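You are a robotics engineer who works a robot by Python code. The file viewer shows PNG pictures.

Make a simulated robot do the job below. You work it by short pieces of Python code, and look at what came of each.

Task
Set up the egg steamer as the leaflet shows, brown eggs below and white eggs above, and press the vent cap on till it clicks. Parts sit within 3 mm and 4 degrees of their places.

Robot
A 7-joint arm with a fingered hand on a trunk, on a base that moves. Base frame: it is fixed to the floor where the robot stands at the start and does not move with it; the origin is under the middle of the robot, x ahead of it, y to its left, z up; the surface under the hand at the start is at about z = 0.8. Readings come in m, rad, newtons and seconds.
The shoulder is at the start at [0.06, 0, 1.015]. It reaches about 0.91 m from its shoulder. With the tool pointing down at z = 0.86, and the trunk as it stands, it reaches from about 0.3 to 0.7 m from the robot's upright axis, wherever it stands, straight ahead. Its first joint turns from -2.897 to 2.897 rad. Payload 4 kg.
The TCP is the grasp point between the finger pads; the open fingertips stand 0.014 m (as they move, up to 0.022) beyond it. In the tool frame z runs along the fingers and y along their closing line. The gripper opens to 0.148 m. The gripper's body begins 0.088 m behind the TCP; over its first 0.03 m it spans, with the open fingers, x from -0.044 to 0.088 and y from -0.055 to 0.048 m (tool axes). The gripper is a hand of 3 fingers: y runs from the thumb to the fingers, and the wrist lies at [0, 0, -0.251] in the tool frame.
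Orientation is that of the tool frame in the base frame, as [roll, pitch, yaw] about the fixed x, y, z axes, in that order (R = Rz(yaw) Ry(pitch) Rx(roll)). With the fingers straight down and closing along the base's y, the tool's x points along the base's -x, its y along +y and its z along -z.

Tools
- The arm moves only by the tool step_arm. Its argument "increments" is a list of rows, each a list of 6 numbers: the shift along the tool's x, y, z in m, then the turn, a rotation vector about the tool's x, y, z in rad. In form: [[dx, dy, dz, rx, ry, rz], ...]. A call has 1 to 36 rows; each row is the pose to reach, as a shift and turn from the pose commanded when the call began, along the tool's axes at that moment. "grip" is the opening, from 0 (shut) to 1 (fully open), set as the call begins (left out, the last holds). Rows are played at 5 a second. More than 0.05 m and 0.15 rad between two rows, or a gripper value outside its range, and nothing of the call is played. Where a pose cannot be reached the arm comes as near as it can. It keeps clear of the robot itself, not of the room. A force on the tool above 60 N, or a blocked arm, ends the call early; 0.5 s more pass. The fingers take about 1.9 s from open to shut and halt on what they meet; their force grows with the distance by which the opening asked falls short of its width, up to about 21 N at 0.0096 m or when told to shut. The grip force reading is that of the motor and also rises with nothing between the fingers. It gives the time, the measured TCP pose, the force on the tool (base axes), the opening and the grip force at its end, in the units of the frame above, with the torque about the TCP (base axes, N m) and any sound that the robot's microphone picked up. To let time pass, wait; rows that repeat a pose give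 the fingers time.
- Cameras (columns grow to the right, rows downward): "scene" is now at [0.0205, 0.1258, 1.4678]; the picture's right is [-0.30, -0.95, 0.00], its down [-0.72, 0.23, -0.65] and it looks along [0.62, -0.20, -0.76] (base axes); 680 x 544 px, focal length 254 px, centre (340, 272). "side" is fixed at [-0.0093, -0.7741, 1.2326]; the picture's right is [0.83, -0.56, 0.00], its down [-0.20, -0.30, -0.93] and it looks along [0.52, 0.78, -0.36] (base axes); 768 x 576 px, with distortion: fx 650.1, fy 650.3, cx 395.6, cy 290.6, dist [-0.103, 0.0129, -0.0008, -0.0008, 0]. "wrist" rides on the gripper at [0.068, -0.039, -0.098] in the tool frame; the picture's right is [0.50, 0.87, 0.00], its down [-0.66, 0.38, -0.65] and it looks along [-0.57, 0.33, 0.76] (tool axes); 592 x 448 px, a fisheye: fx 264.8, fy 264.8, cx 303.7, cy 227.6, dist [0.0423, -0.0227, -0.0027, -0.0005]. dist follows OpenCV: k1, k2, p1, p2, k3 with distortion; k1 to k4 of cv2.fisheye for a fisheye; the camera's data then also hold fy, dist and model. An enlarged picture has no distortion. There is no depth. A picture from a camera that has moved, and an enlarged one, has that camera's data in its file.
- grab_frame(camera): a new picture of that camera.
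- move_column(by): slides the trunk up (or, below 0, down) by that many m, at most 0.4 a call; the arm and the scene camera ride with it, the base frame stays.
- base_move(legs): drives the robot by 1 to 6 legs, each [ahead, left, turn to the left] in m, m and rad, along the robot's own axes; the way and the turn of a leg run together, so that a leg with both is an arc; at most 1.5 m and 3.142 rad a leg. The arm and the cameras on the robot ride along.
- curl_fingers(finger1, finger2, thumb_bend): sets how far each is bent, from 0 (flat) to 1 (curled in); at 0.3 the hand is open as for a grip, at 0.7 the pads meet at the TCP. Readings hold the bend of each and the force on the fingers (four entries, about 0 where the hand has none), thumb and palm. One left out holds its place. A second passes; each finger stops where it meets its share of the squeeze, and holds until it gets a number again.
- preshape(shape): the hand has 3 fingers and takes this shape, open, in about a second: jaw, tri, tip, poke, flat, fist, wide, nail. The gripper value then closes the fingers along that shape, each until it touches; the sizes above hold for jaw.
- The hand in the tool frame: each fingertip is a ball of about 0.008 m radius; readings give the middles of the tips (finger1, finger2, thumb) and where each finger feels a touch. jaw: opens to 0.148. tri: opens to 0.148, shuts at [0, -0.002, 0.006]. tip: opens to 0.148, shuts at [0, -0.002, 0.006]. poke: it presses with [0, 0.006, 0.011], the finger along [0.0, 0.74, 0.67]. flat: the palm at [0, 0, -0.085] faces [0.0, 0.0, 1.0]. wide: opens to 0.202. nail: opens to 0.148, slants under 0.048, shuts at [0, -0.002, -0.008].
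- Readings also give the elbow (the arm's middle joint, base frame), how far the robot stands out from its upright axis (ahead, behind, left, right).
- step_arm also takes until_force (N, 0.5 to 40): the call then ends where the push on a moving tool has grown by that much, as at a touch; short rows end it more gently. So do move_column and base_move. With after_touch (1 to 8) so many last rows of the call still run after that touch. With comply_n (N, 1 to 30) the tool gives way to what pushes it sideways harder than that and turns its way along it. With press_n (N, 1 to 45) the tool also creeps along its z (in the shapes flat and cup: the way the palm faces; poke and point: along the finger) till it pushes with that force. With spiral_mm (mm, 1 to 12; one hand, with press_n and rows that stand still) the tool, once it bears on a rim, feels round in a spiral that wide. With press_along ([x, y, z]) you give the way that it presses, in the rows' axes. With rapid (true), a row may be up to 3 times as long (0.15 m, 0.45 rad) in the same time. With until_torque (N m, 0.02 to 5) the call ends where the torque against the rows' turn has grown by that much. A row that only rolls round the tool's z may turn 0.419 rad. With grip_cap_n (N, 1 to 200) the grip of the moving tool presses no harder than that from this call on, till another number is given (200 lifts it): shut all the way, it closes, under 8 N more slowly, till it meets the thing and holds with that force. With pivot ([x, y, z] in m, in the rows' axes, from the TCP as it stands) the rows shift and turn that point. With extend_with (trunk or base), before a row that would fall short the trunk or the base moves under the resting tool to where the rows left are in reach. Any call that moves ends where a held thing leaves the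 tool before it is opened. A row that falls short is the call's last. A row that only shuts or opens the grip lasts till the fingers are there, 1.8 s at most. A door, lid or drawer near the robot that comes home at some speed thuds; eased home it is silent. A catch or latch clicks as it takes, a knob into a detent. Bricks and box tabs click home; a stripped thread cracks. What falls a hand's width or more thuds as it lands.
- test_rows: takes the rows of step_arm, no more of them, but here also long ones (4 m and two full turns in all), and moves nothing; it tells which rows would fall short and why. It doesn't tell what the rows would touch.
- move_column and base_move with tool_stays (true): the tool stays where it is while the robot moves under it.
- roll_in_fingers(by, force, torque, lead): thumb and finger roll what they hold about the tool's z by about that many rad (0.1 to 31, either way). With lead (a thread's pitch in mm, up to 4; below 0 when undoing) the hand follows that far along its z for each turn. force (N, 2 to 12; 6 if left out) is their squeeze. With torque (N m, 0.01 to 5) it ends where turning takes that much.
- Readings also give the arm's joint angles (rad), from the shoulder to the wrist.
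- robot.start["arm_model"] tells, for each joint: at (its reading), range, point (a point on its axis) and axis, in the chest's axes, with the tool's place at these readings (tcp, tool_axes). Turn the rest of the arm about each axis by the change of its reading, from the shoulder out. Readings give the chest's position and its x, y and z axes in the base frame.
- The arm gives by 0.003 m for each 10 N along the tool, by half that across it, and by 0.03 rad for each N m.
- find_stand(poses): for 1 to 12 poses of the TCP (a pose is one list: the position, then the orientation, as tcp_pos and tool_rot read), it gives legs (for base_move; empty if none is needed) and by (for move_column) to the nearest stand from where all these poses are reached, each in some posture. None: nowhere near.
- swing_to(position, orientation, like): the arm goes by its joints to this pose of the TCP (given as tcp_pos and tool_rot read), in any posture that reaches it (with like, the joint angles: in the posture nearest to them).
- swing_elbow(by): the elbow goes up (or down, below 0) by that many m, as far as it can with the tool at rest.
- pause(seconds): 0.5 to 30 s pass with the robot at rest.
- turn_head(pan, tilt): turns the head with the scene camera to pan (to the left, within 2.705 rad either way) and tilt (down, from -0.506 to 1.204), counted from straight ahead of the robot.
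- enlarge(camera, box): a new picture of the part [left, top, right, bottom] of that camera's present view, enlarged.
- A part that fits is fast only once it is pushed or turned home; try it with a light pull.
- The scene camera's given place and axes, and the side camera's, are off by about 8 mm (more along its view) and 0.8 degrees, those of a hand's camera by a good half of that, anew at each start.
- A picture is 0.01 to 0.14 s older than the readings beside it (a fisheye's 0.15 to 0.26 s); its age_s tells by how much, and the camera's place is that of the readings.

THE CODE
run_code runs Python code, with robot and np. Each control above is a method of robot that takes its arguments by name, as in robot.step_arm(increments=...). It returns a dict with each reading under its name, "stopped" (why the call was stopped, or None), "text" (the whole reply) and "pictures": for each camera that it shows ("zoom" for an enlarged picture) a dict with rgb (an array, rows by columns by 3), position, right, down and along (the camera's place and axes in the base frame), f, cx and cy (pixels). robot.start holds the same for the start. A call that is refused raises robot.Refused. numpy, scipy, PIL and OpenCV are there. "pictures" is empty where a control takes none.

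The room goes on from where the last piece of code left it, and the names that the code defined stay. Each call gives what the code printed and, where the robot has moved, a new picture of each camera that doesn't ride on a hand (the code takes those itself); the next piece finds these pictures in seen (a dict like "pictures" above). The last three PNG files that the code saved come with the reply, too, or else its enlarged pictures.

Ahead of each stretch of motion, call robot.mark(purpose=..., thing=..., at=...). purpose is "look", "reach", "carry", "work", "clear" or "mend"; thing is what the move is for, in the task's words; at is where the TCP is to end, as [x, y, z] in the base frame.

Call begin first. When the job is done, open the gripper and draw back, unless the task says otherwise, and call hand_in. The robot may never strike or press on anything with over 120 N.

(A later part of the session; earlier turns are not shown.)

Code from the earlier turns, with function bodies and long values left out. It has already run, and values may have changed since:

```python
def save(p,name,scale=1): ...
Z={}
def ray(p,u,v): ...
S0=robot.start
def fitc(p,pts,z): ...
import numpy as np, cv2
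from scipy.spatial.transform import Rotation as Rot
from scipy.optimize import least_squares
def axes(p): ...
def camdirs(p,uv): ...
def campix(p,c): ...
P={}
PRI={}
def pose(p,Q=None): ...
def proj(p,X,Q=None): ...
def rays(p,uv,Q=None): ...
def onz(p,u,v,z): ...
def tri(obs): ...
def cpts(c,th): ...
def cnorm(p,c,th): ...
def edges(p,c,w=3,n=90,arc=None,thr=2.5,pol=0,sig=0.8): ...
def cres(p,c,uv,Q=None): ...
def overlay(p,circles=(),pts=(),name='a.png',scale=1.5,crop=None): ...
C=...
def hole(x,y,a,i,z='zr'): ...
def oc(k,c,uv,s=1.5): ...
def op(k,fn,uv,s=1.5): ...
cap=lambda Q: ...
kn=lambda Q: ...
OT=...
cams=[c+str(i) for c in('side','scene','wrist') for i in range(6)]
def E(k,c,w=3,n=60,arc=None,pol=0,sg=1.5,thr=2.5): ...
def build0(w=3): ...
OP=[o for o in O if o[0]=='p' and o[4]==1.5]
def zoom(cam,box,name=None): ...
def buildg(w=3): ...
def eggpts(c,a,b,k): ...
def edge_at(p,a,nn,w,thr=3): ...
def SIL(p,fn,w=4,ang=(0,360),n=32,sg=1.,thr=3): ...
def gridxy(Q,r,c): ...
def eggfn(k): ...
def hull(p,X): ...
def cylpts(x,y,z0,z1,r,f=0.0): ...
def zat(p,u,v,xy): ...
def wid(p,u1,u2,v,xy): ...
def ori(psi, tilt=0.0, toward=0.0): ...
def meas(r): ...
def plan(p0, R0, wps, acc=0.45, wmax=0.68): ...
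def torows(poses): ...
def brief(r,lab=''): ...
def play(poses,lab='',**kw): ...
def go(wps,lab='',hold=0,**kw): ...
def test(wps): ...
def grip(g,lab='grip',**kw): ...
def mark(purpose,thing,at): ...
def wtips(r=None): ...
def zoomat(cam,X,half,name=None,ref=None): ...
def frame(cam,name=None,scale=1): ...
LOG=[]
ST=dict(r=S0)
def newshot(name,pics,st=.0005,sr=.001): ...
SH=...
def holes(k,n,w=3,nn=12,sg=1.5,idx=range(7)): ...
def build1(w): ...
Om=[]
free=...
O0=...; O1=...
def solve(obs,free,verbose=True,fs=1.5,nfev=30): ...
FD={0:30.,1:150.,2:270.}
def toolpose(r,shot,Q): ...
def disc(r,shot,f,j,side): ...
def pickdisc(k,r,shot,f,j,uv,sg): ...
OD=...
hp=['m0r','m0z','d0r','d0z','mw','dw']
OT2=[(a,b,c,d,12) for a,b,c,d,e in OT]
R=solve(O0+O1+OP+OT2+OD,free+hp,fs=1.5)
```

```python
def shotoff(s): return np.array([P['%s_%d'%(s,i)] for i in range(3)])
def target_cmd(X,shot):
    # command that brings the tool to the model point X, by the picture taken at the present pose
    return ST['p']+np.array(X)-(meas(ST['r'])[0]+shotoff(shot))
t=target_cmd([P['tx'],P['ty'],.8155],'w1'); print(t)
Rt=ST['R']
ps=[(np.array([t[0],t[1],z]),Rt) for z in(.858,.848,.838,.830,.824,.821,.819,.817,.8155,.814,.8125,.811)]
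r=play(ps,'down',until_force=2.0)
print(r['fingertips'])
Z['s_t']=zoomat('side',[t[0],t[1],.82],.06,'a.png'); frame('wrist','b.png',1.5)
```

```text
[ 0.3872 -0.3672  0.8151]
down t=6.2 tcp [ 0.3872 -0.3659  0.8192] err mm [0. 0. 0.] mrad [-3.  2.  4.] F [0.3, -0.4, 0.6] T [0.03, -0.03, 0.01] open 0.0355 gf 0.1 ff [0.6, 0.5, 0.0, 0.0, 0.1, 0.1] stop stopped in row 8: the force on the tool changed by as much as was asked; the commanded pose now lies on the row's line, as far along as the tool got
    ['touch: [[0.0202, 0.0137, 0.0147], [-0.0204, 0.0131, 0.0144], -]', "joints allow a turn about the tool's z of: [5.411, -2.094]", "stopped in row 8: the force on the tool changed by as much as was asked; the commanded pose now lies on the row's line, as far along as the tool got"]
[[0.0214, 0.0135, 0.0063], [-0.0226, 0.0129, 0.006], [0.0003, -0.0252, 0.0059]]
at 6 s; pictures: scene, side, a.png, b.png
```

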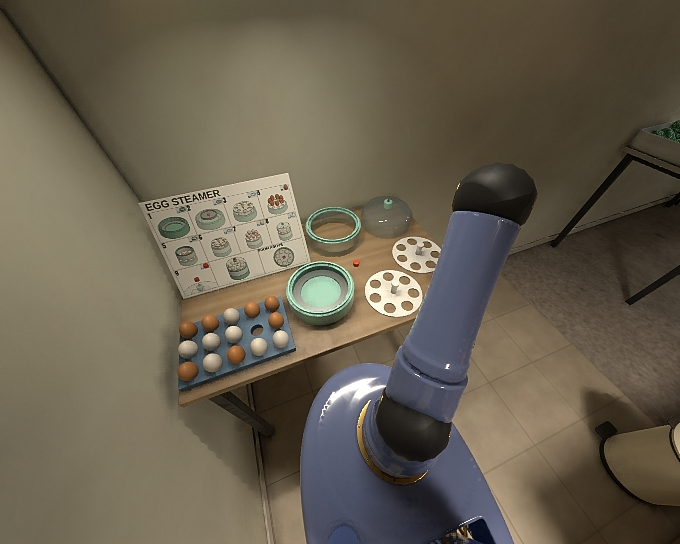

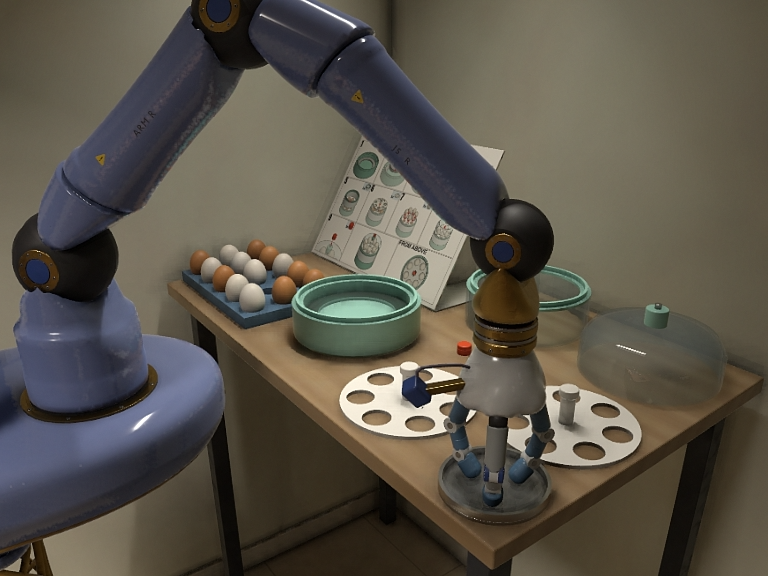

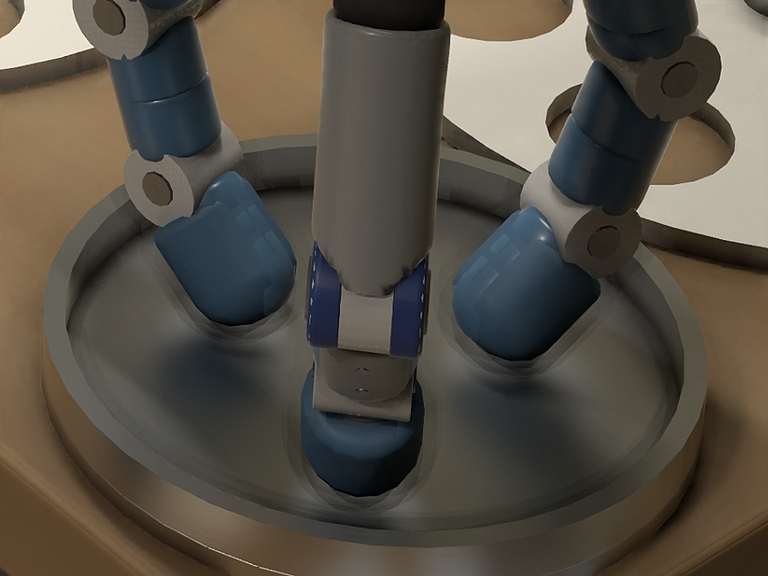

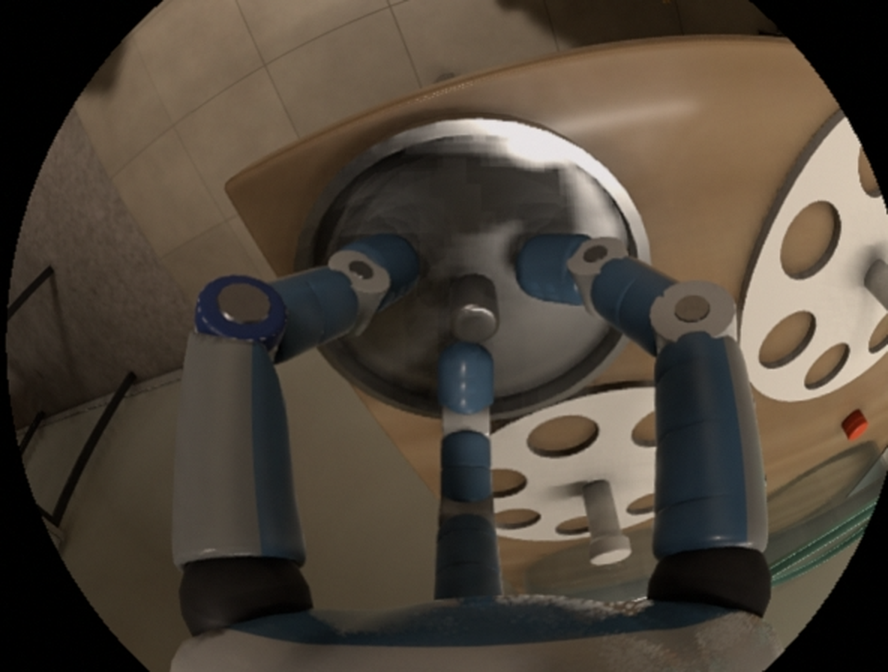

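```python
Z['w2']=frame('wrist'); Z['w2_c']=zoom('wrist',[240,140,390,290],'a.png'); Z['w2_f']=zoom('wrist',[215,215,405,405],'b.png')
Z['w2_tray']=zoom('wrist',[190,60,440,290]); Z['w2_r1']=zoom('wrist',[470,60,592,280]);Z['w2_r2']=zoom('wrist',[315,245,450,380])
R2=ST['r']; SH+=newshot('w2',[Z[k] for k in Z if k.startswith('w2')])
p,Rm=meas(R2); ax=np.array([p+Rm@np.array([0,0,z]) for z in(-.01,0,.006,.014)])
overlay(Z['w2_c'],[C['tro'](P)],pts=np.r_[proj(Z['w2_c'],wtips()),proj(Z['w2_c'],ax)],name='a.png',scale=1.6)
f2=np.array([p+Rm@np.array([r_*np.cos(np.radians(150)),r_*np.sin(np.radians(150)),z]) for r_,z in[(.026,.006),(.042,-.012),(.047,-.03),(.052,-.045),(.046,-.065)]])
overlay(Z['w2_f'],pts=proj(Z['w2_f'],f2),name='b.png',scale=1.6)
overlay(Z['w2'],[C[c](P) for c in C],name='c.png',scale=2)
```

```text
at 6 s; pictures: a.png, b.png, c.png
```

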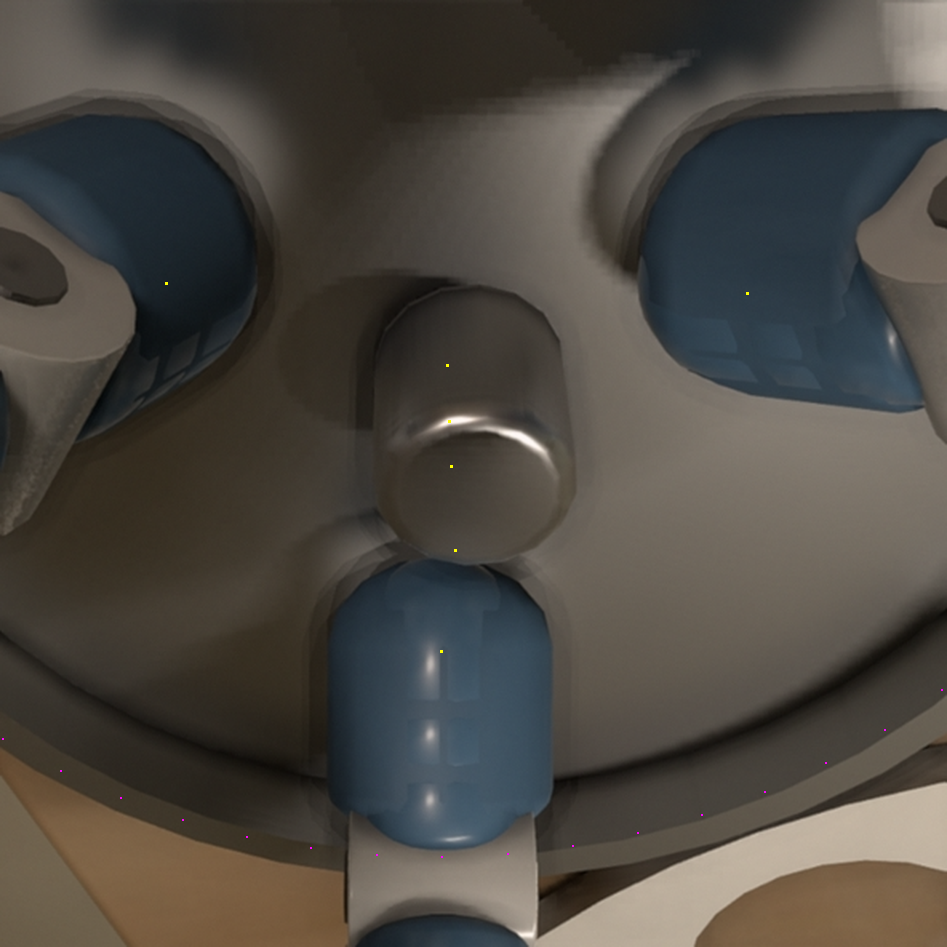

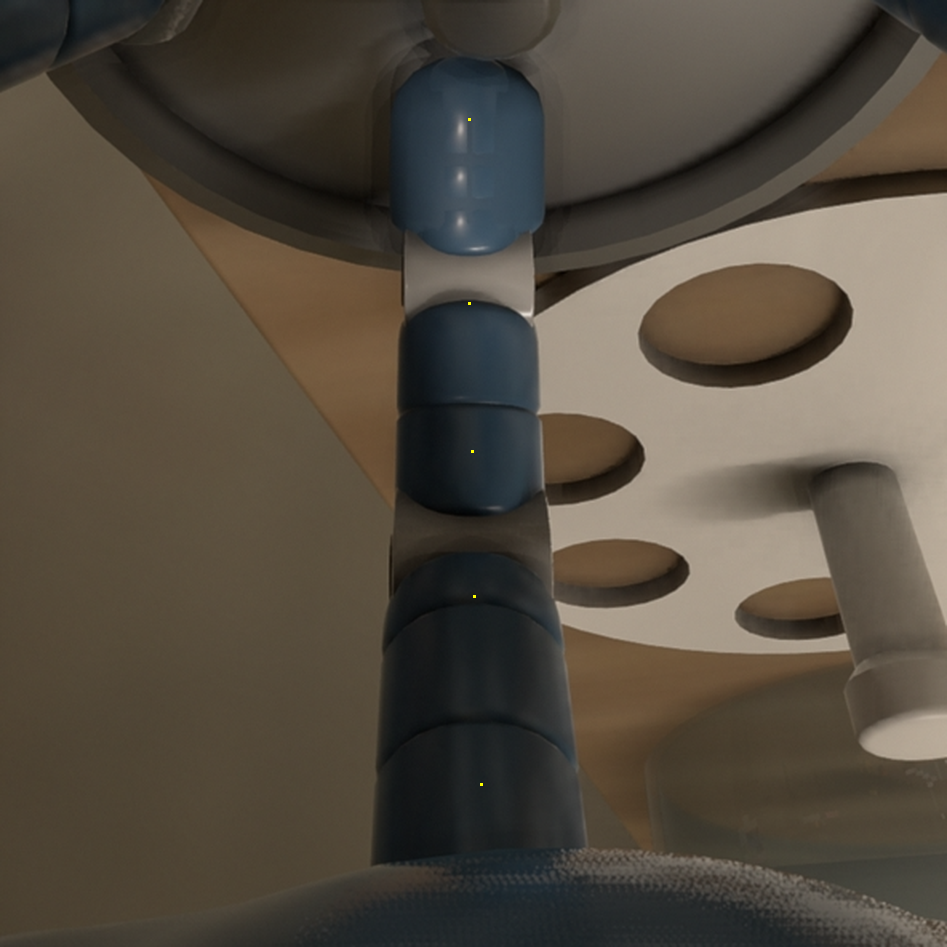

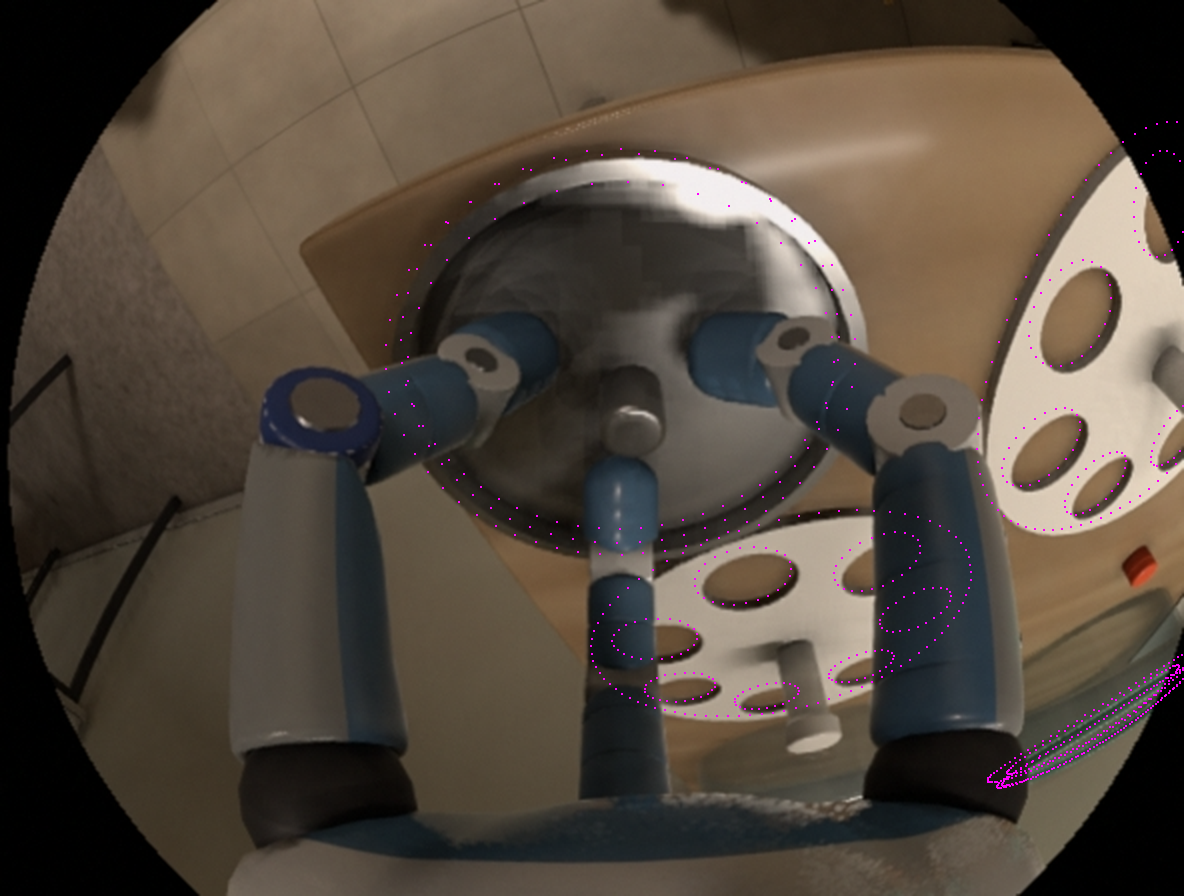

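```python
sh2=SH[-6:]
def build2(w): return [E('w2_tray','tro',w*2),E('w2','r1',w),E('w2','r2',w),E('w2_r1','r1',2*w),E('w2_r2','r2',2*w)]+holes('w2',1,w)+holes('w2',2,w)+holes('w2_r1',1,2*w)+holes('w2_r2',2,2*w)
for k in sh2[:3]: PRI[k]=(0,.005)
for w in(5,3,2): R=solve(build2(w),sh2,w==2,fs=.7)
O2=build2(1.5)
for k in sh2[:3]: PRI[k]=(0,.0005)
# table height from the touch: tray floor is 9.2 mm under its rim
OZ=[('f',None,lambda Q:(Q['ztr']-.0092-.8047)*1000,[0],.5)]
def lateral(Q):
    p,Rm=toolpose(R2,'w2',Q)
    X=np.array([p+Rm@np.array([r_*np.cos(np.radians(150)),r_*np.sin(np.radians(150)),z]) for r_,z in[(.026,.006),(.042,-.012),(.047,-.03),(.052,-.045),(.046,-.065)]])
    return proj(Z['w2_f'],X,Q)[:,0]-np.array([468,469,470,473,479])/1.6
OL=[('f',None,lateral,[0],.7)]
R=solve(O0+O1+O2+OP+OD+OZ+OL,free+sh2+hp,fs=1.)
print(np.round(R[-15:-2],1).tolist(),R[-2:])
print([round(float(np.median(abs(r))),2) for r in R if len(r)])
```

```text
w2_0=-0.0010(0.1)  w2_1=-0.0021(0.1)  w2_2=-0.0028(0.1)  w2_3=-0.0011(0.6)  w2_4=-0.0005(0.5)  w2_5=-0.0007(0.5)
side0=0.0003(1.1)  side1=-0.0021(0.6)  side2=0.0014(1.1)  side3=-0.0079(0.4)  side4=0.0026(1.3)  side5=0.0041(0.5)  scene0=0.0042(1.0)  scene1=0.0056(0.9)  scene2=-0.0044(1.2)  scene3=0.0083(0.9)  scene4=0.0141(1.1)  scene5=-0.0118(1.1)  wrist0=-0.0037(0.2)  wrist1=0.0022(0.5)  wrist2=0.0014(0.6)  wrist3=0.0036(0.7)  wrist4=-0.0034(1.1)  wrist5=0.0018(1.1)  w0_0=-0.0001(0.5)  w0_1=0.0004(0.5)  w0_2=-0.0010(0.4)  w0_3=0.0000(0.7)  w0_4=0.0003(0.8)  w0_5=0.0002(0.7)  w1_0=0.0006(0.3)  w1_1=0.0004(0.4)  w1_2=0.0023(0.3)  w1_3=0.0008(0.7)  w1_4=-0.0004(0.7)  w1_5=0.0004(0.7)  bx=0.4678(0.6)  by=0.0541(0.5)  zl=0.8669(0.5)  rlo=0.0954(0.1)  rli=0.0910(0.1)  zs=0.8589(0.5)  rso=0.1014(0.2)  rsi=0.0838(0.2)  zf=0.8390(0.5)  rf=0.0614(0.1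)  ax=0.4151(0.5)  ay=-0.1680(0.3)  aa=1.6303(1.5)  cx_=0.5414(0.6)  cy_=-0.3228(0.4)  ca=1.6300(1.5)  zr=0.8059(0.5)  Rr=0.0900(0.1)  Rh=0.0630(0.1)  rh=0.0183(0.0)  tx=0.3877(0.5)  ty=-0.3650(0.4)  ztr=0.8139(0.5)  rto=0.0589(0.1)  rti=0.0532(0.1)  gx=0.7256(0.8)  gy=-0.0626(0.5)  zg=0.8729(0.5)  kx=0.5651(0.9)  ky=-0.0968(0.7)  zk=0.8144(0.8)  zkn=0.8524(0.7)  w2_0=-0.0005(0.3)  w2_1=-0.0008(0.4)  w2_2=-0.0013(0.3)  w2_3=-0.0010(0.7)  w2_4=0.0001(0.7)  w2_5=-0.0005(0.7)  m0r=0.0661(0.3)  m0z=-0.0501(0.7)  d0r=0.0786(0.3)  d0z=-0.0184(0.7)  mw=0.0095(0.5)  dw=0.0078(0.4)
[[0.5, 3.9], [-7.3, 1.3], [6.8, -0.6], [-0.5, -5.1], [0.4, -0.3], [-1.6, 0.3], [0.8, 0.8], [-0.6, 0.1], [0.2, 0.3], [0.2, 3.5], [1.3, -0.4], [4.0, -0.5], [0.5, -3.0]] [array([0.0032]), array([ 0.0915, -0.3272,  0.4686, -0.1501,  0.1459])]
[0.08, 0.1, 0.14, 0.07, 0.1, 0.14, 0.1, 0.11, 0.2, 0.28, 0.11, 0.12, 0.12, 0.1, 0.12, 0.09, 0.23, 0.96, 0.08, 0.07, 0.08, 0.11, 0.04, 0.14, 0.05, 0.1, 0.09, 0.05, 0.13, 0.06, 0.13, 0.12, 0.11, 0.1, 0.08, 0.13, 0.11, 0.11, 0.11, 0.12, 0.12, 0.21, 0.09, 0.1, 0.14, 0.15, 0.07, 0.12, 0.14, 0.09, 0.15, 0.04, 0.08, 0.07, 0.09, 0.12, 0.06, 0.08, 0.08, 0.28, 0.62, 0.18, 0.37, 0.15, 0.21, 0.08, 0.04, 0.24, 0.15, 0.13, 0.19, 0.16, 0.17, 0.29, 0.26, 0.4, 0.2, 0.5, 0.43, 0.36, 0.32, 0.08, 0.19, 0.17, 0.11, 0.12, 0.18, 0.1, 0.03, 0.1, 0.15, 0.15, 0.07, 0.17, 0.15, 0.06, 0.04, 0.05, 0.02, 0.03, 0.06, 0.05, 0.05, 0.05, 0.02, 0.07, 0.03, 0.07, 0.05, 0.27, 0.12, 0.28, 0.12, 0.18, 0.29, 0.14, 0.11, 0.26, 0.37, 0.21, 0.21, 0.3, 0.39, 0.31, 0.18, 0.11, 0.1, 0.15, 0.18, 0.14, 0.11, 0.07, 0.12, 0.07, 0.13, 0.15, 0.14, 0.16, 1.77, 0.21, 1.25, 0.19, 2.18, 4.34, 3.68, 2.8, 0.36, 0.99, 0.8, 0.36, 0.26, 1.82, 0.82, 2.24, 1.73, 0.0, 0.15]
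at 6 s; pictures: none, as the robot has not moved
```

```python
for k in Z:
    if k[0]=='w': print(k,Z[k]['position'],Z[k]['along'],Z[k]['age_s'])
for r in (S0,LOG[0][1],LOG[1][1]):
    p,Rm=meas(r); print(p+Rm@np.array([.068,-.039,-.098]),Rm@np.array([-.57,.33,.76]))
AM=robot.start['arm_model']
def fk(r):
    q=np.array(r['joint angles'])-AM['at']; p=np.array(AM['tcp']); Rm=np.array(AM['tool_axes']).T
    for i in range(6,-1,-1):
        a=np.array(AM['axis'][i]); M=Rot.from_rotvec(a/np.linalg.norm(a)*q[i]).as_matrix(); c=np.array(AM['point'][i]); p=c+M@(p-c); Rm=M@Rm
    return p+r['chest position']
for r in (S0,LOG[0][1],LOG[1][1]): print(fk(r),r['tcp_pos'],r['chest position'],r['robot x, y, heading'])
x=robot.grab_frame(camera='wrist'); print(x['text']); print(x.keys())
```

```text
w_base [0.3561 0.0208 1.1991] [ 0.5661  0.3261 -0.7571] 0.189
w_left [0.3561 0.0208 1.1991] [ 0.5661  0.3261 -0.7571] 0.189
w_eggs [0.3561 0.0208 1.1991] [ 0.5661  0.3261 -0.7571] 0.189
w0 [0.3561 0.0208 1.1991] [ 0.5661  0.3261 -0.7571] 0.189
w_top [0.3561 0.0208 1.1991] [ 0.5661  0.3261 -0.7571] 0.189
w_ring [0.3561 0.0208 1.1991] [ 0.5661  0.3261 -0.7571] 0.189
w1 [ 0.3114 -0.3445  0.9627] [ 0.629  -0.1694 -0.7588] 0.219
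w1_tray [ 0.3114 -0.3445  0.9627] [ 0.629  -0.1694 -0.7588] 0.219
w1_r2 [ 0.3114 -0.3445  0.9627] [ 0.629  -0.1694 -0.7588] 0.219
w1_r1 [ 0.3114 -0.3445  0.9627] [ 0.629  -0.1694 -0.7588] 0.219
w2 [ 0.312  -0.3464  0.9179] [ 0.6305 -0.169  -0.7576] 0.192
w2_c [ 0.312  -0.3464  0.9179] [ 0.6305 -0.169  -0.7576] 0.192
w2_f [ 0.312  -0.3464  0.9179] [ 0.6305 -0.169  -0.7576] 0.192
w2_tray [ 0.312  -0.3464  0.9179] [ 0.6305 -0.169  -0.7576] 0.192
w2_r1 [ 0.312  -0.3464  0.9179] [ 0.6305 -0.169  -0.7576] 0.192
w2_r2 [ 0.312  -0.3464  0.9179] [ 0.6305 -0.169  -0.7576] 0.192
[0.3539 0.0207 1.1981] [ 0.5706  0.3308 -0.7592]
[ 0.3105 -0.3428  0.9624] [ 0.6346 -0.1687 -0.7618]
[ 0.3116 -0.3454  0.9173] [ 0.6357 -0.1698 -0.7606]
[0.4229 0.06   1.1006] [0.422, 0.0598, 1.1002] [0.0006, -0.0001, 1.0152] [-0.0007, 0.0022, -0.001]
[ 0.3867 -0.3638  0.8643] [0.3859, -0.3632, 0.8642] [0.0006, -0.0003, 1.0152] [-0.0007, 0.0022, -0.001]
[ 0.3877 -0.3664  0.8192] [0.3872, -0.3659, 0.8192] [0.0006, -0.0002, 1.0152] [-0.0007, 0.0022, -0.001]
taken
dict_keys(['stopped', 'text', 'taken', 'pictures'])
at 6 s; pictures: none, as the robot has not moved
```

```python
PRI['w1_2']=(.003,.004)
for k in('w1_0','w1_1'): PRI[k]=(0,.0008)
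R=solve(O0+O1+O2+OP+OD+OZ+OL,free+sh2+hp,fs=1.)
print(np.round(R[-15:-2],1).tolist(),R[-2:])
def campos_tool(p,r):
    q,Rm=meas(r); return Rm.T@(p['position']-q)
print(campos_tool(Z['w0'],S0),campos_tool(Z['w1'],LOG[0][1]),campos_tool(Z['w2'],R2))
print('post rel tool',np.array([P['tx'],P['ty']])-(meas(R2)[0]+shotoff('w2'))[:2])
```

```text
side0=0.0006(1.1)  side1=-0.0020(0.6)  side2=0.0029(1.2)  side3=-0.0078(0.4)  side4=0.0030(1.3)  side5=0.0042(0.5)  scene0=0.0044(1.0)  scene1=0.0059(0.9)  scene2=-0.0028(1.2)  scene3=0.0082(0.9)  scene4=0.0140(1.2)  scene5=-0.0115(1.1)  wrist0=-0.0036(0.2)  wrist1=0.0011(0.6)  wrist2=0.0028(0.6)  wrist3=0.0034(0.7)  wrist4=-0.0032(1.1)  wrist5=0.0023(1.2)  w0_0=-0.0001(0.5)  w0_1=0.0002(0.5)  w0_2=-0.0003(0.4)  w0_3=0.0000(0.7)  w0_4=0.0001(0.8)  w0_5=0.0002(0.7)  w1_0=0.0010(0.4)  w1_1=0.0008(0.4)  w1_2=0.0040(0.4)  w1_3=0.0005(0.7)  w1_4=0.0003(0.7)  w1_5=0.0004(0.7)  bx=0.4676(0.6)  by=0.0537(0.5)  zl=0.8668(0.5)  rlo=0.0952(0.1)  rli=0.0909(0.1)  zs=0.8588(0.5)  rso=0.1012(0.2)  rsi=0.0837(0.2)  zf=0.8389(0.6)  rf=0.0612(0.1)  ax=0.4151(0.5)  ay=-0.1680(0.4)  aa=1.6304(1.6)  cx_=0.5413(0.6)  cy_=-0.3225(0.4)  ca=1.6303(1.6)  zr=0.8060(0.5)  Rr=0.0898(0.1)  Rh=0.0629(0.1)  rh=0.0183(0.0)  tx=0.3879(0.6)  ty=-0.3646(0.4)  ztr=0.8139(0.5)  rto=0.0588(0.1)  rti=0.0531(0.1)  gx=0.7250(0.8)  gy=-0.0627(0.6)  zg=0.8728(0.6)  kx=0.5648(0.9)  ky=-0.0969(0.7)  zk=0.8144(0.8)  zkn=0.8524(0.7)  w2_0=-0.0003(0.4)  w2_1=-0.0005(0.4)  w2_2=0.0002(0.4)  w2_3=-0.0005(0.7)  w2_4=-0.0004(0.7)  w2_5=-0.0005(0.7)  m0r=0.0659(0.3)  m0z=-0.0486(0.7)  d0r=0.0785(0.3)  d0z=-0.0171(0.8)  mw=0.0095(0.5)  dw=0.0080(0.4)
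[[0.0, 3.9], [-6.7, 3.6], [7.9, -0.3], [-0.3, -3.3], [0.4, -0.1], [-1.9, 0.4], [0.4, 1.1], [-1.2, 0.2], [0.0, 0.5], [-0.1, 3.5], [0.6, -0.3], [3.6, -0.6], [0.4, -3.0]] [array([0.0364]), array([ 0.0683, -0.3677,  0.4336, -0.1802,  0.1727])]
[ 0.0658 -0.0389 -0.099 ] [ 0.0662 -0.0396 -0.0983] [ 0.067  -0.0395 -0.0986]
post rel tool [0.0009 0.0018]
at 6 s; pictures: none, as the robot has not moved
```

```python
ST['p']=np.array([.3872,-.3672,.8195])
t=ST['p']+np.array([.0009,.0018,.001])
r=play([(t,ST['R'])]*4,'grip tray',grip=0.,grip_cap_n=15)
print(r['fingertips'],r['bend'])
Z['s_t']=zoomat('side',[t[0],t[1],.82],.075,'a.png'); frame('wrist','b.png',1.5)
```

```text
grip tray t=7.5 tcp [ 0.3891 -0.3649  0.8208] err mm [1.  0.5 0.3] mrad [-3.  2.  4.] F [-0.1, 0.2, 0.2] T [0.0, 0.02, 0.03] open 0.0106 gf 10.6 ff [2.7, 2.2, 0.0, 0.0, 1.6, 0.1] stop None
    ['mean force: [0.35, -0.09, 0.49]', 'touch: [[0.007, 0.0043, 0.0071], [-0.0062, 0.0051, 0.0069], [0.0001, -0.0065, 0.0063]]', "joints allow a turn about the tool's z of: [5.411, -2.094]"]
[[0.0125, 0.0069, 0.0073], [-0.0133, 0.007, 0.0072], [-0.0002, -0.0136, 0.0063]] [0.66, 0.66, 0.67]
at 8 s; pictures: scene, side, a.png, b.png
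```

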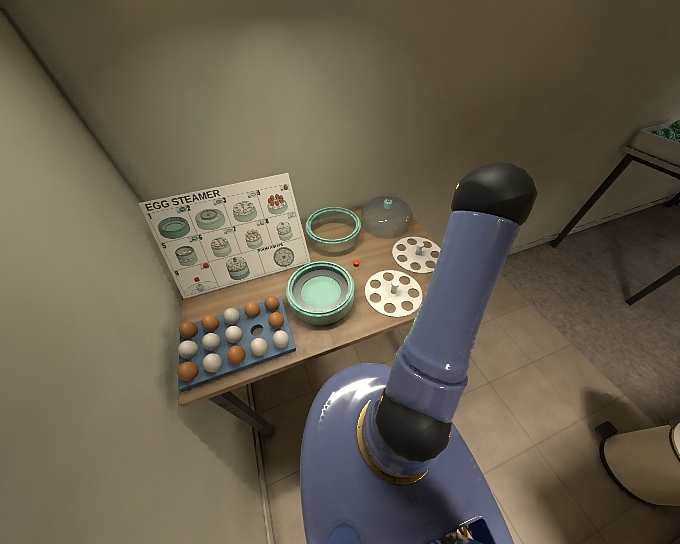

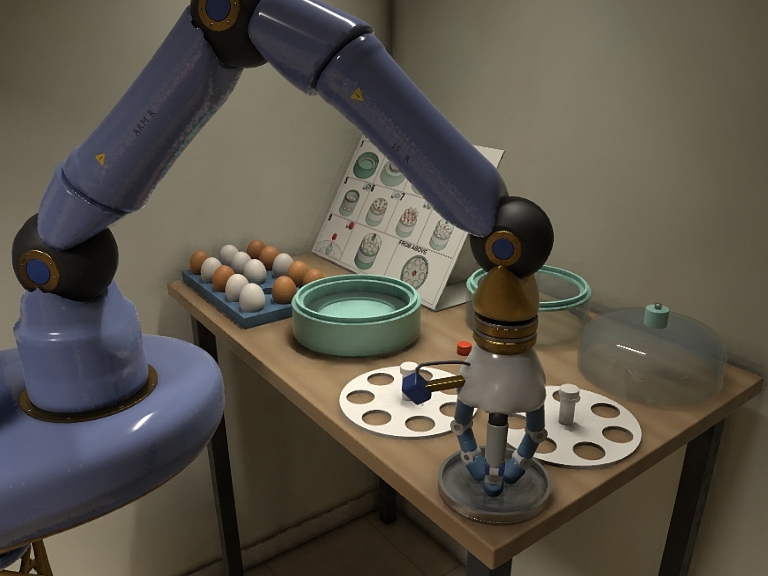

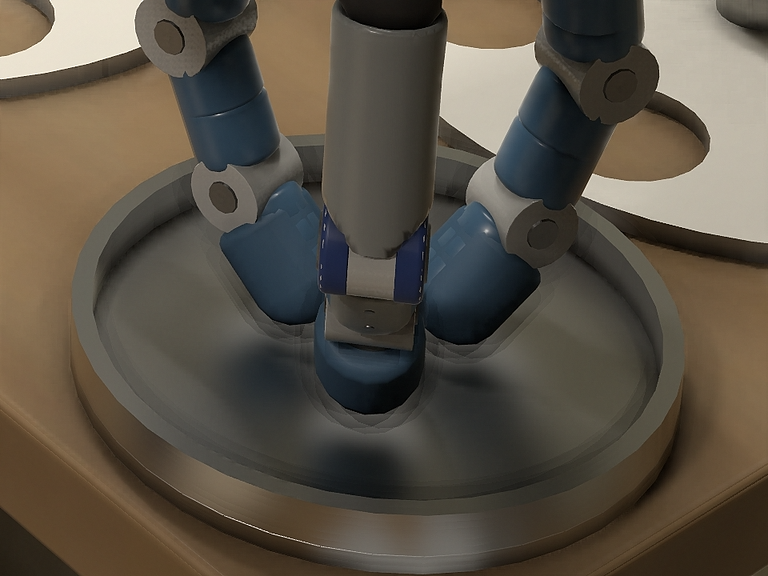

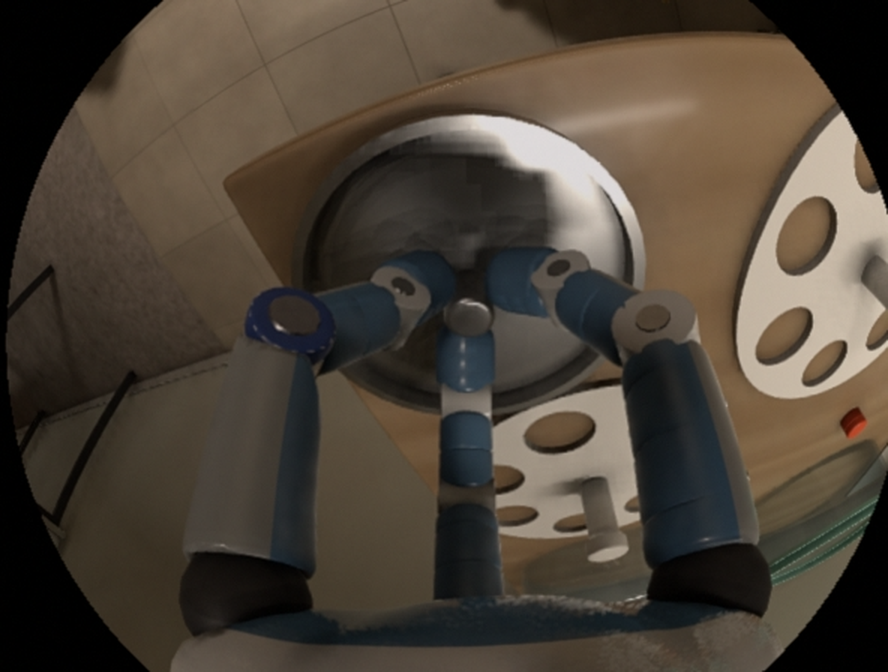

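```python
B=np.array([P['bx'],P['by']]); p0=ST['p']
mark('carry','water tray',[*B,.854])
w=[([p0[0],p0[1],.925],ori(-45),.12,.05),([*B,.925],ori(0),.22,.03),([*B,.868],ori(0),.08,0)]
r=go(w,'carry tray',hold=1)
print(r['fingertips'])
Z['w3']=frame('wrist','a.png',1.5); Z['s3']=zoomat('side',[*B,.86],.12,'b.png'); Z['h3']=zoomat('scene',[*B,.86],.14,'c.png')
```

```text
carry tray t=11.9 tcp [0.4676 0.0542 0.8683] err mm [-0.   0.5  0.3] mrad [ 1.  3. -1.] F [0.4, 0.0, -1.2] T [-0.01, 0.03, -0.02] open 0.011 gf 15.3 ff [13.5, 13.2, 0.0, 0.0, 13.3, 0.0] stop None
    ['touch: [[0.0076, 0.0038, 0.0065], [-0.0069, 0.0045, 0.0061], [0.0001, -0.007, 0.0049]]', "joints allow a turn about the tool's z of: [5.411, -2.443]"]
[[0.0118, 0.007, 0.0051], [-0.0117, 0.0061, 0.0055], [0.0005, -0.0118, 0.005]]
at 12 s; pictures: scene, side, a.png, b.png, c.png
```

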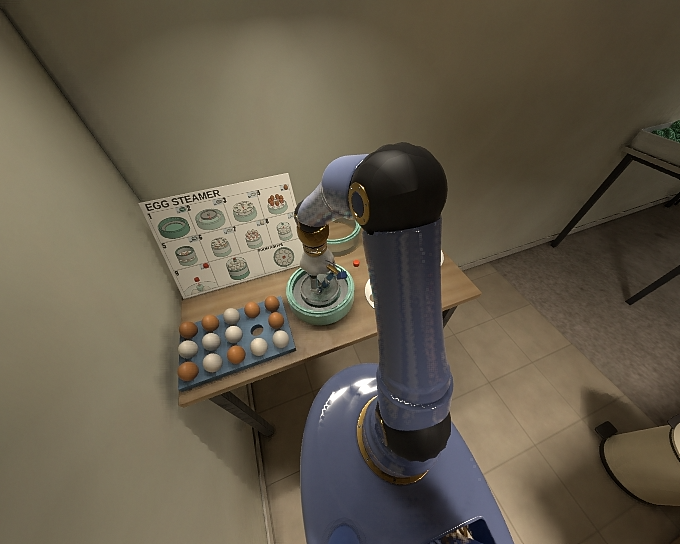

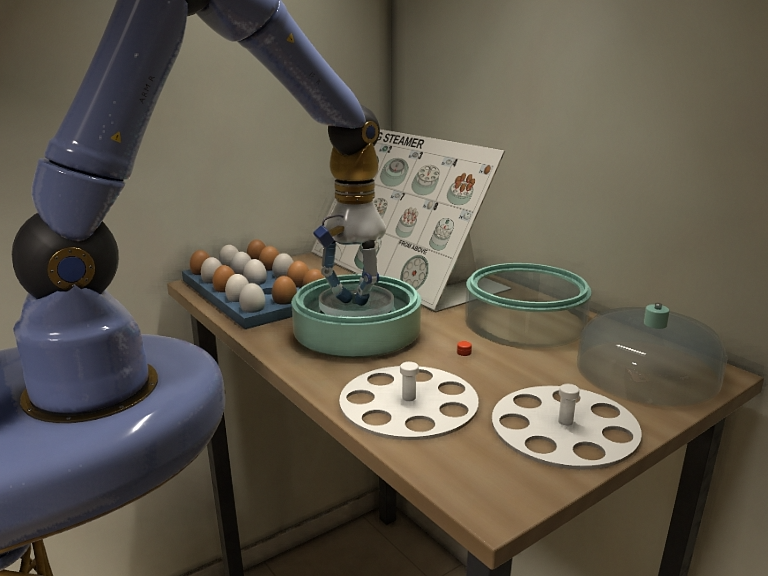

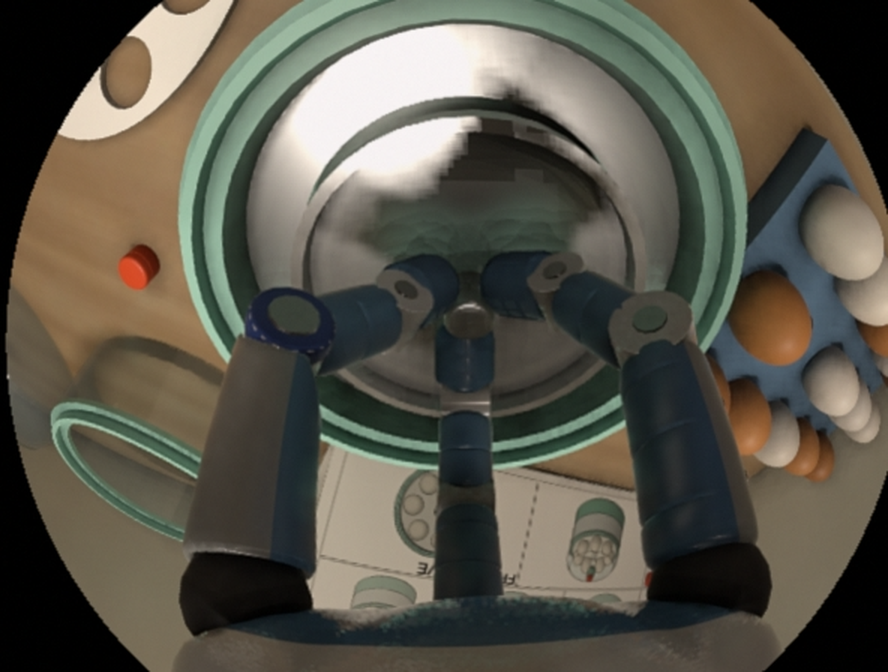

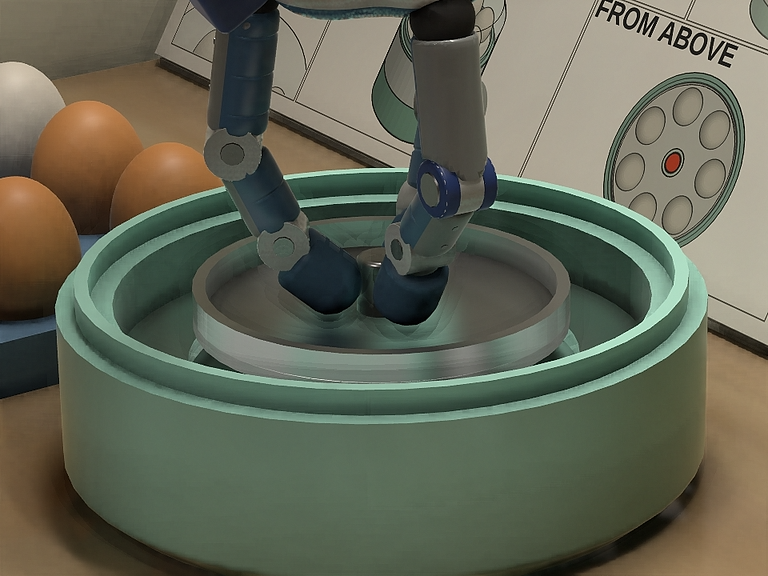

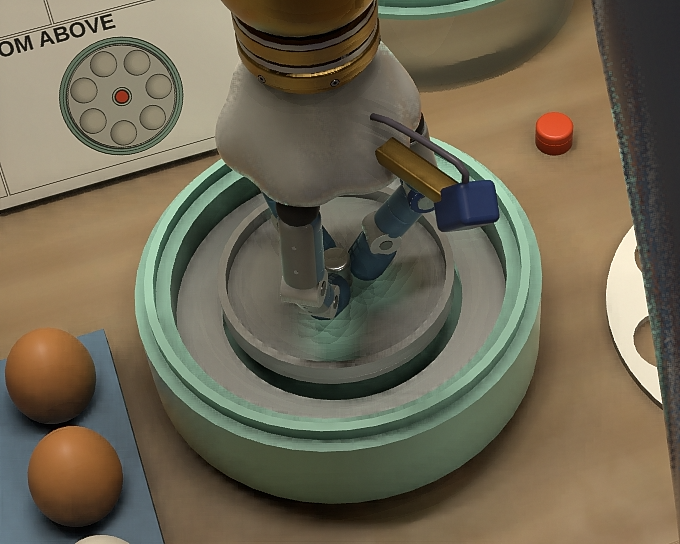

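```python
def cbasis(c):
    if len(c)==4: return np.eye(3)
    n=np.array([-c[4],-c[5],1.]); n/=np.linalg.norm(n); u=np.array([1.,0,c[4]]); u/=np.linalg.norm(u); return np.array([u,np.cross(n,u),n])
def cpts(c,th):
    Bs=cbasis(c); return np.array(c[:3])+c[3]*(np.cos(th)[:,None]*Bs[0]+np.sin(th)[:,None]*Bs[1])
def cnorm(p,c,th):
    a=proj(p,cpts(c,th)); t=proj(p,cpts(c,th+1e-3))-a; t/=np.linalg.norm(t,axis=1)[:,None]
    n=np.stack([t[:,1],-t[:,0]],1); c2=list(c); c2[3]+=1e-4
    out=proj(p,cpts(c2,th))-a
    return a,n*np.sign((out*n).sum(1))[:,None]
def cres(p,c,uv,Q=None):
    o,d=rays(p,uv,Q); Bs=cbasis(c); c0=np.array(c[:3]); X=o+d*(((c0-o)@Bs[2])/(d@Bs[2]))[:,None]-c0
    th=np.arctan2(X@Bs[1],X@Bs[0])
    for it in range(2):
        a=proj(p,cpts(c,th),Q); t=(proj(p,cpts(c,th+1e-3),Q)-a)/1e-3
        if it==0: th=th+np.clip(((uv-a)*t).sum(1)/(t*t).sum(1),-.2,.2)
    t/=np.linalg.norm(t,axis=1)[:,None]
    return (uv-a)[:,0]*t[:,1]-(uv-a)[:,1]*t[:,0]
def held(rad,dz=0.):
    def f(Q):
        n=np.array([-Q['hsx'],-Q['hsy'],1.]); n/=np.linalg.norm(n); d=dz(Q) if callable(dz) else dz
        return (Q['hx']+n[0]*d,Q['hy']+n[1]*d,Q['hz']+n[2]*d,Q[rad] if isinstance(rad,str) else rad,Q['hsx'],Q['hsy'])
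    return f
HP=['hx','hy','hz','hsx','hsy']
C['Hto']=held('rto');C['Hti']=held('rti')
P.update(hx=B[0],hy=B[1],hz=.8614,hsx=0.,hsy=0.)
sh3=newshot('w3',[Z['w3']],st=.0007)
med=lambda R:[round(float(np.median(abs(r))),2) for r in R if len(r)]
def b3(w): return [E('w3','lipo',w,arc=[(-180,180)]),E('w3','lipi',w),E('w3','shi',w),E('w3','rec',w,arc=[(-60,60)]),E('w3','r1',w),E('w3','glo',w),E('w3','gsi',w)]+holes('w3',1,w)
for w in(2.5,2): R=solve(b3(w),sh3,fs=.7)
print(med(R))
for w in(6,3,3): R=solve([E('s3','Hto',w),E('s3','Hti',w),E('h3','Hto',w),E('h3','Hti',w),E('w3','Hto',2),E('w3','Hti',2)],HP,fs=.7)
print(med(R),'offset mm',(P['hx']-P['bx'])*1000,(P['hy']-P['by'])*1000)
overlay(Z['w3'],[C[c](P) for c in('lipo','lipi','shi','rec','Hto','Hti','r1','glo')],name='a.png',scale=2)
overlay(Z['s3'],[C[c](P) for c in('lipo','lipi','rec','Hto','Hti')],name='b.png')
```

```text
w3_0=0.0001(0.2)  w3_1=-0.0003(0.2)  w3_2=0.0001(0.2)  w3_3=0.0001(0.9)  w3_4=0.0004(0.9)  w3_5=-0.0009(0.8)
w3_0=0.0001(0.2)  w3_1=-0.0002(0.2)  w3_2=0.0001(0.2)  w3_3=-0.0000(0.9)  w3_4=0.0002(0.9)  w3_5=-0.0009(0.8)
[0.2, 0.1, 0.13, 0.19, 0.5, 1.39, 1.29, 0.39, 0.83, 0.36]
hx=0.4676(0.1)  hy=0.0544(0.1)  hz=0.8624(0.1)  hsx=-0.0055(2.0)  hsy=0.0067(2.0)
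hx=0.4677(0.1)  hy=0.0546(0.1)  hz=0.8624(0.1)  hsx=-0.0045(2.0)  hsy=0.0106(1.9)
hx=0.4677(0.1)  hy=0.0546(0.1)  hz=0.8625(0.1)  hsx=-0.0044(2.1)  hsy=0.0120(2.0)
[0.45, 1.86, 0.42, 2.57, 0.3, 1.4] offset mm 0.019789665883673813 0.8943360507904508
at 12 s; pictures: a.png, b.png
```

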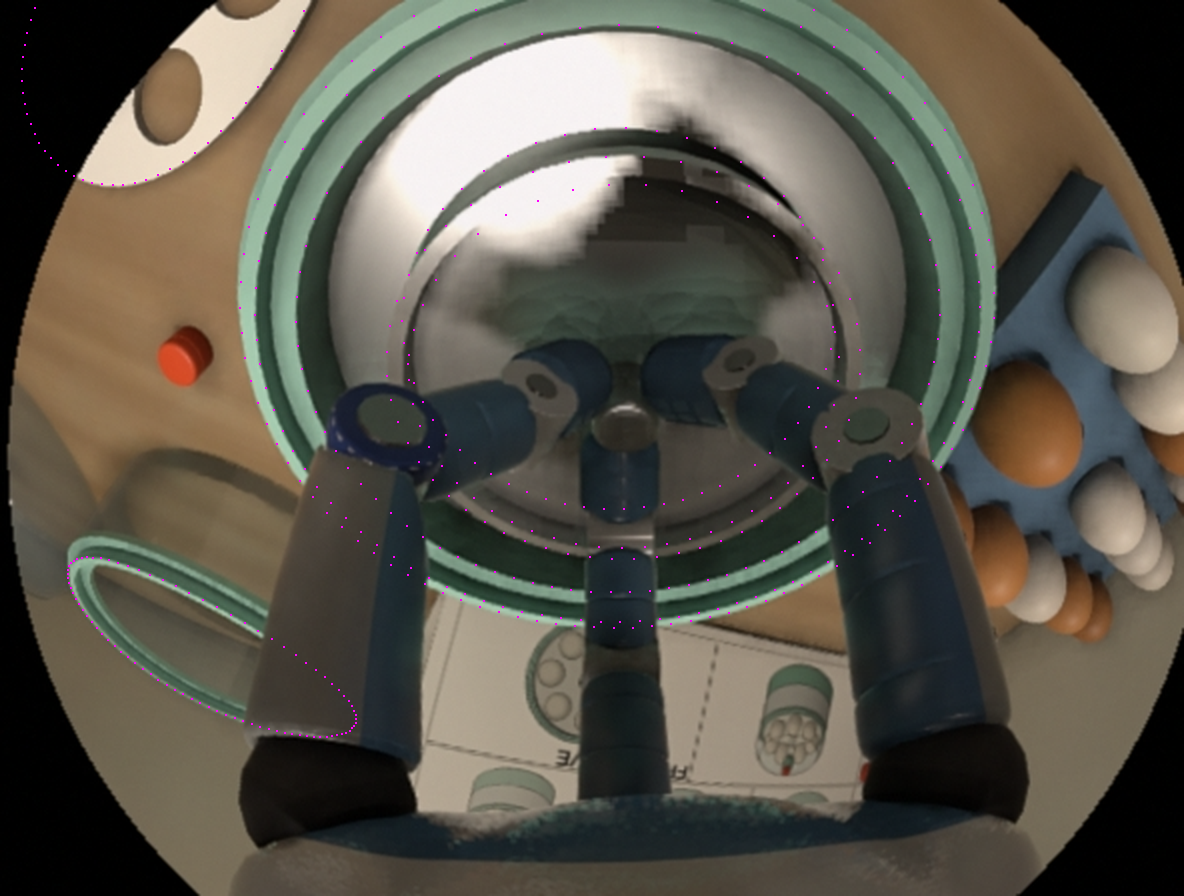

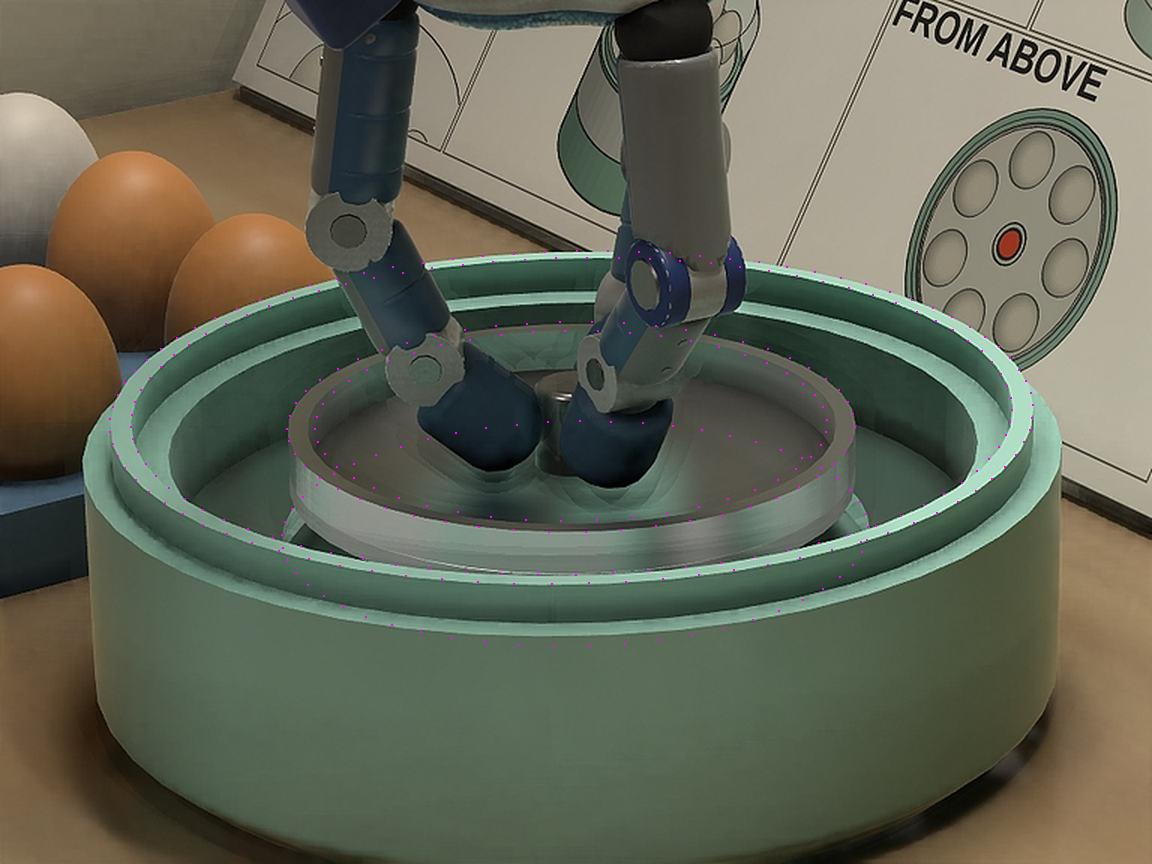

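```python
def lower(xy,zs,lab,f=2.5,R=None,**kw):
    R=ST['R'] if R is None else R
    r=play([(np.array([xy[0],xy[1],z]),R) for z in zs],lab,until_force=f,**kw)
    if r['stopped']: ST['p']=np.array([xy[0],xy[1],r['tcp_pos'][2]])
    return r
xy=ST['p'][:2]-np.array([0,.0009])
r=lower(xy,[.864,.859,.855,.853,.8515,.850,.8485],'set tray')
Z['s3']=zoomat('side',[*B,.86],.12,'b.png'); Z['h3']=zoomat('scene',[*B,.86],.14,'c.png')
```

```text
set tray t=13.8 tcp [0.4684 0.0545 0.852 ] err mm [0. 0. 0.] mrad [-1.  3. -1.] F [0.1, 0.1, -0.9] T [-0.02, -0.02, 0.0] open 0.0111 gf 15.2 ff [13.9, 13.4, 0.1, 0.0, 13.6, 0.0] stop stopped in row 7: the force on the tool changed by as much as was asked; the commanded pose now lies on the row's line, as far along as the tool got
    ['touch: [[0.0082, 0.0033, 0.0055], [-0.0071, 0.0058, 0.0059], [0.0003, -0.0065, 0.005]]', "joints allow a turn about the tool's z of: [5.411, -2.443]", "stopped in row 7: the force on the tool changed by as much as was asked; the commanded pose now lies on the row's line, as far along as the tool got"]
at 14 s; pictures: scene, side, b.png, c.png
```

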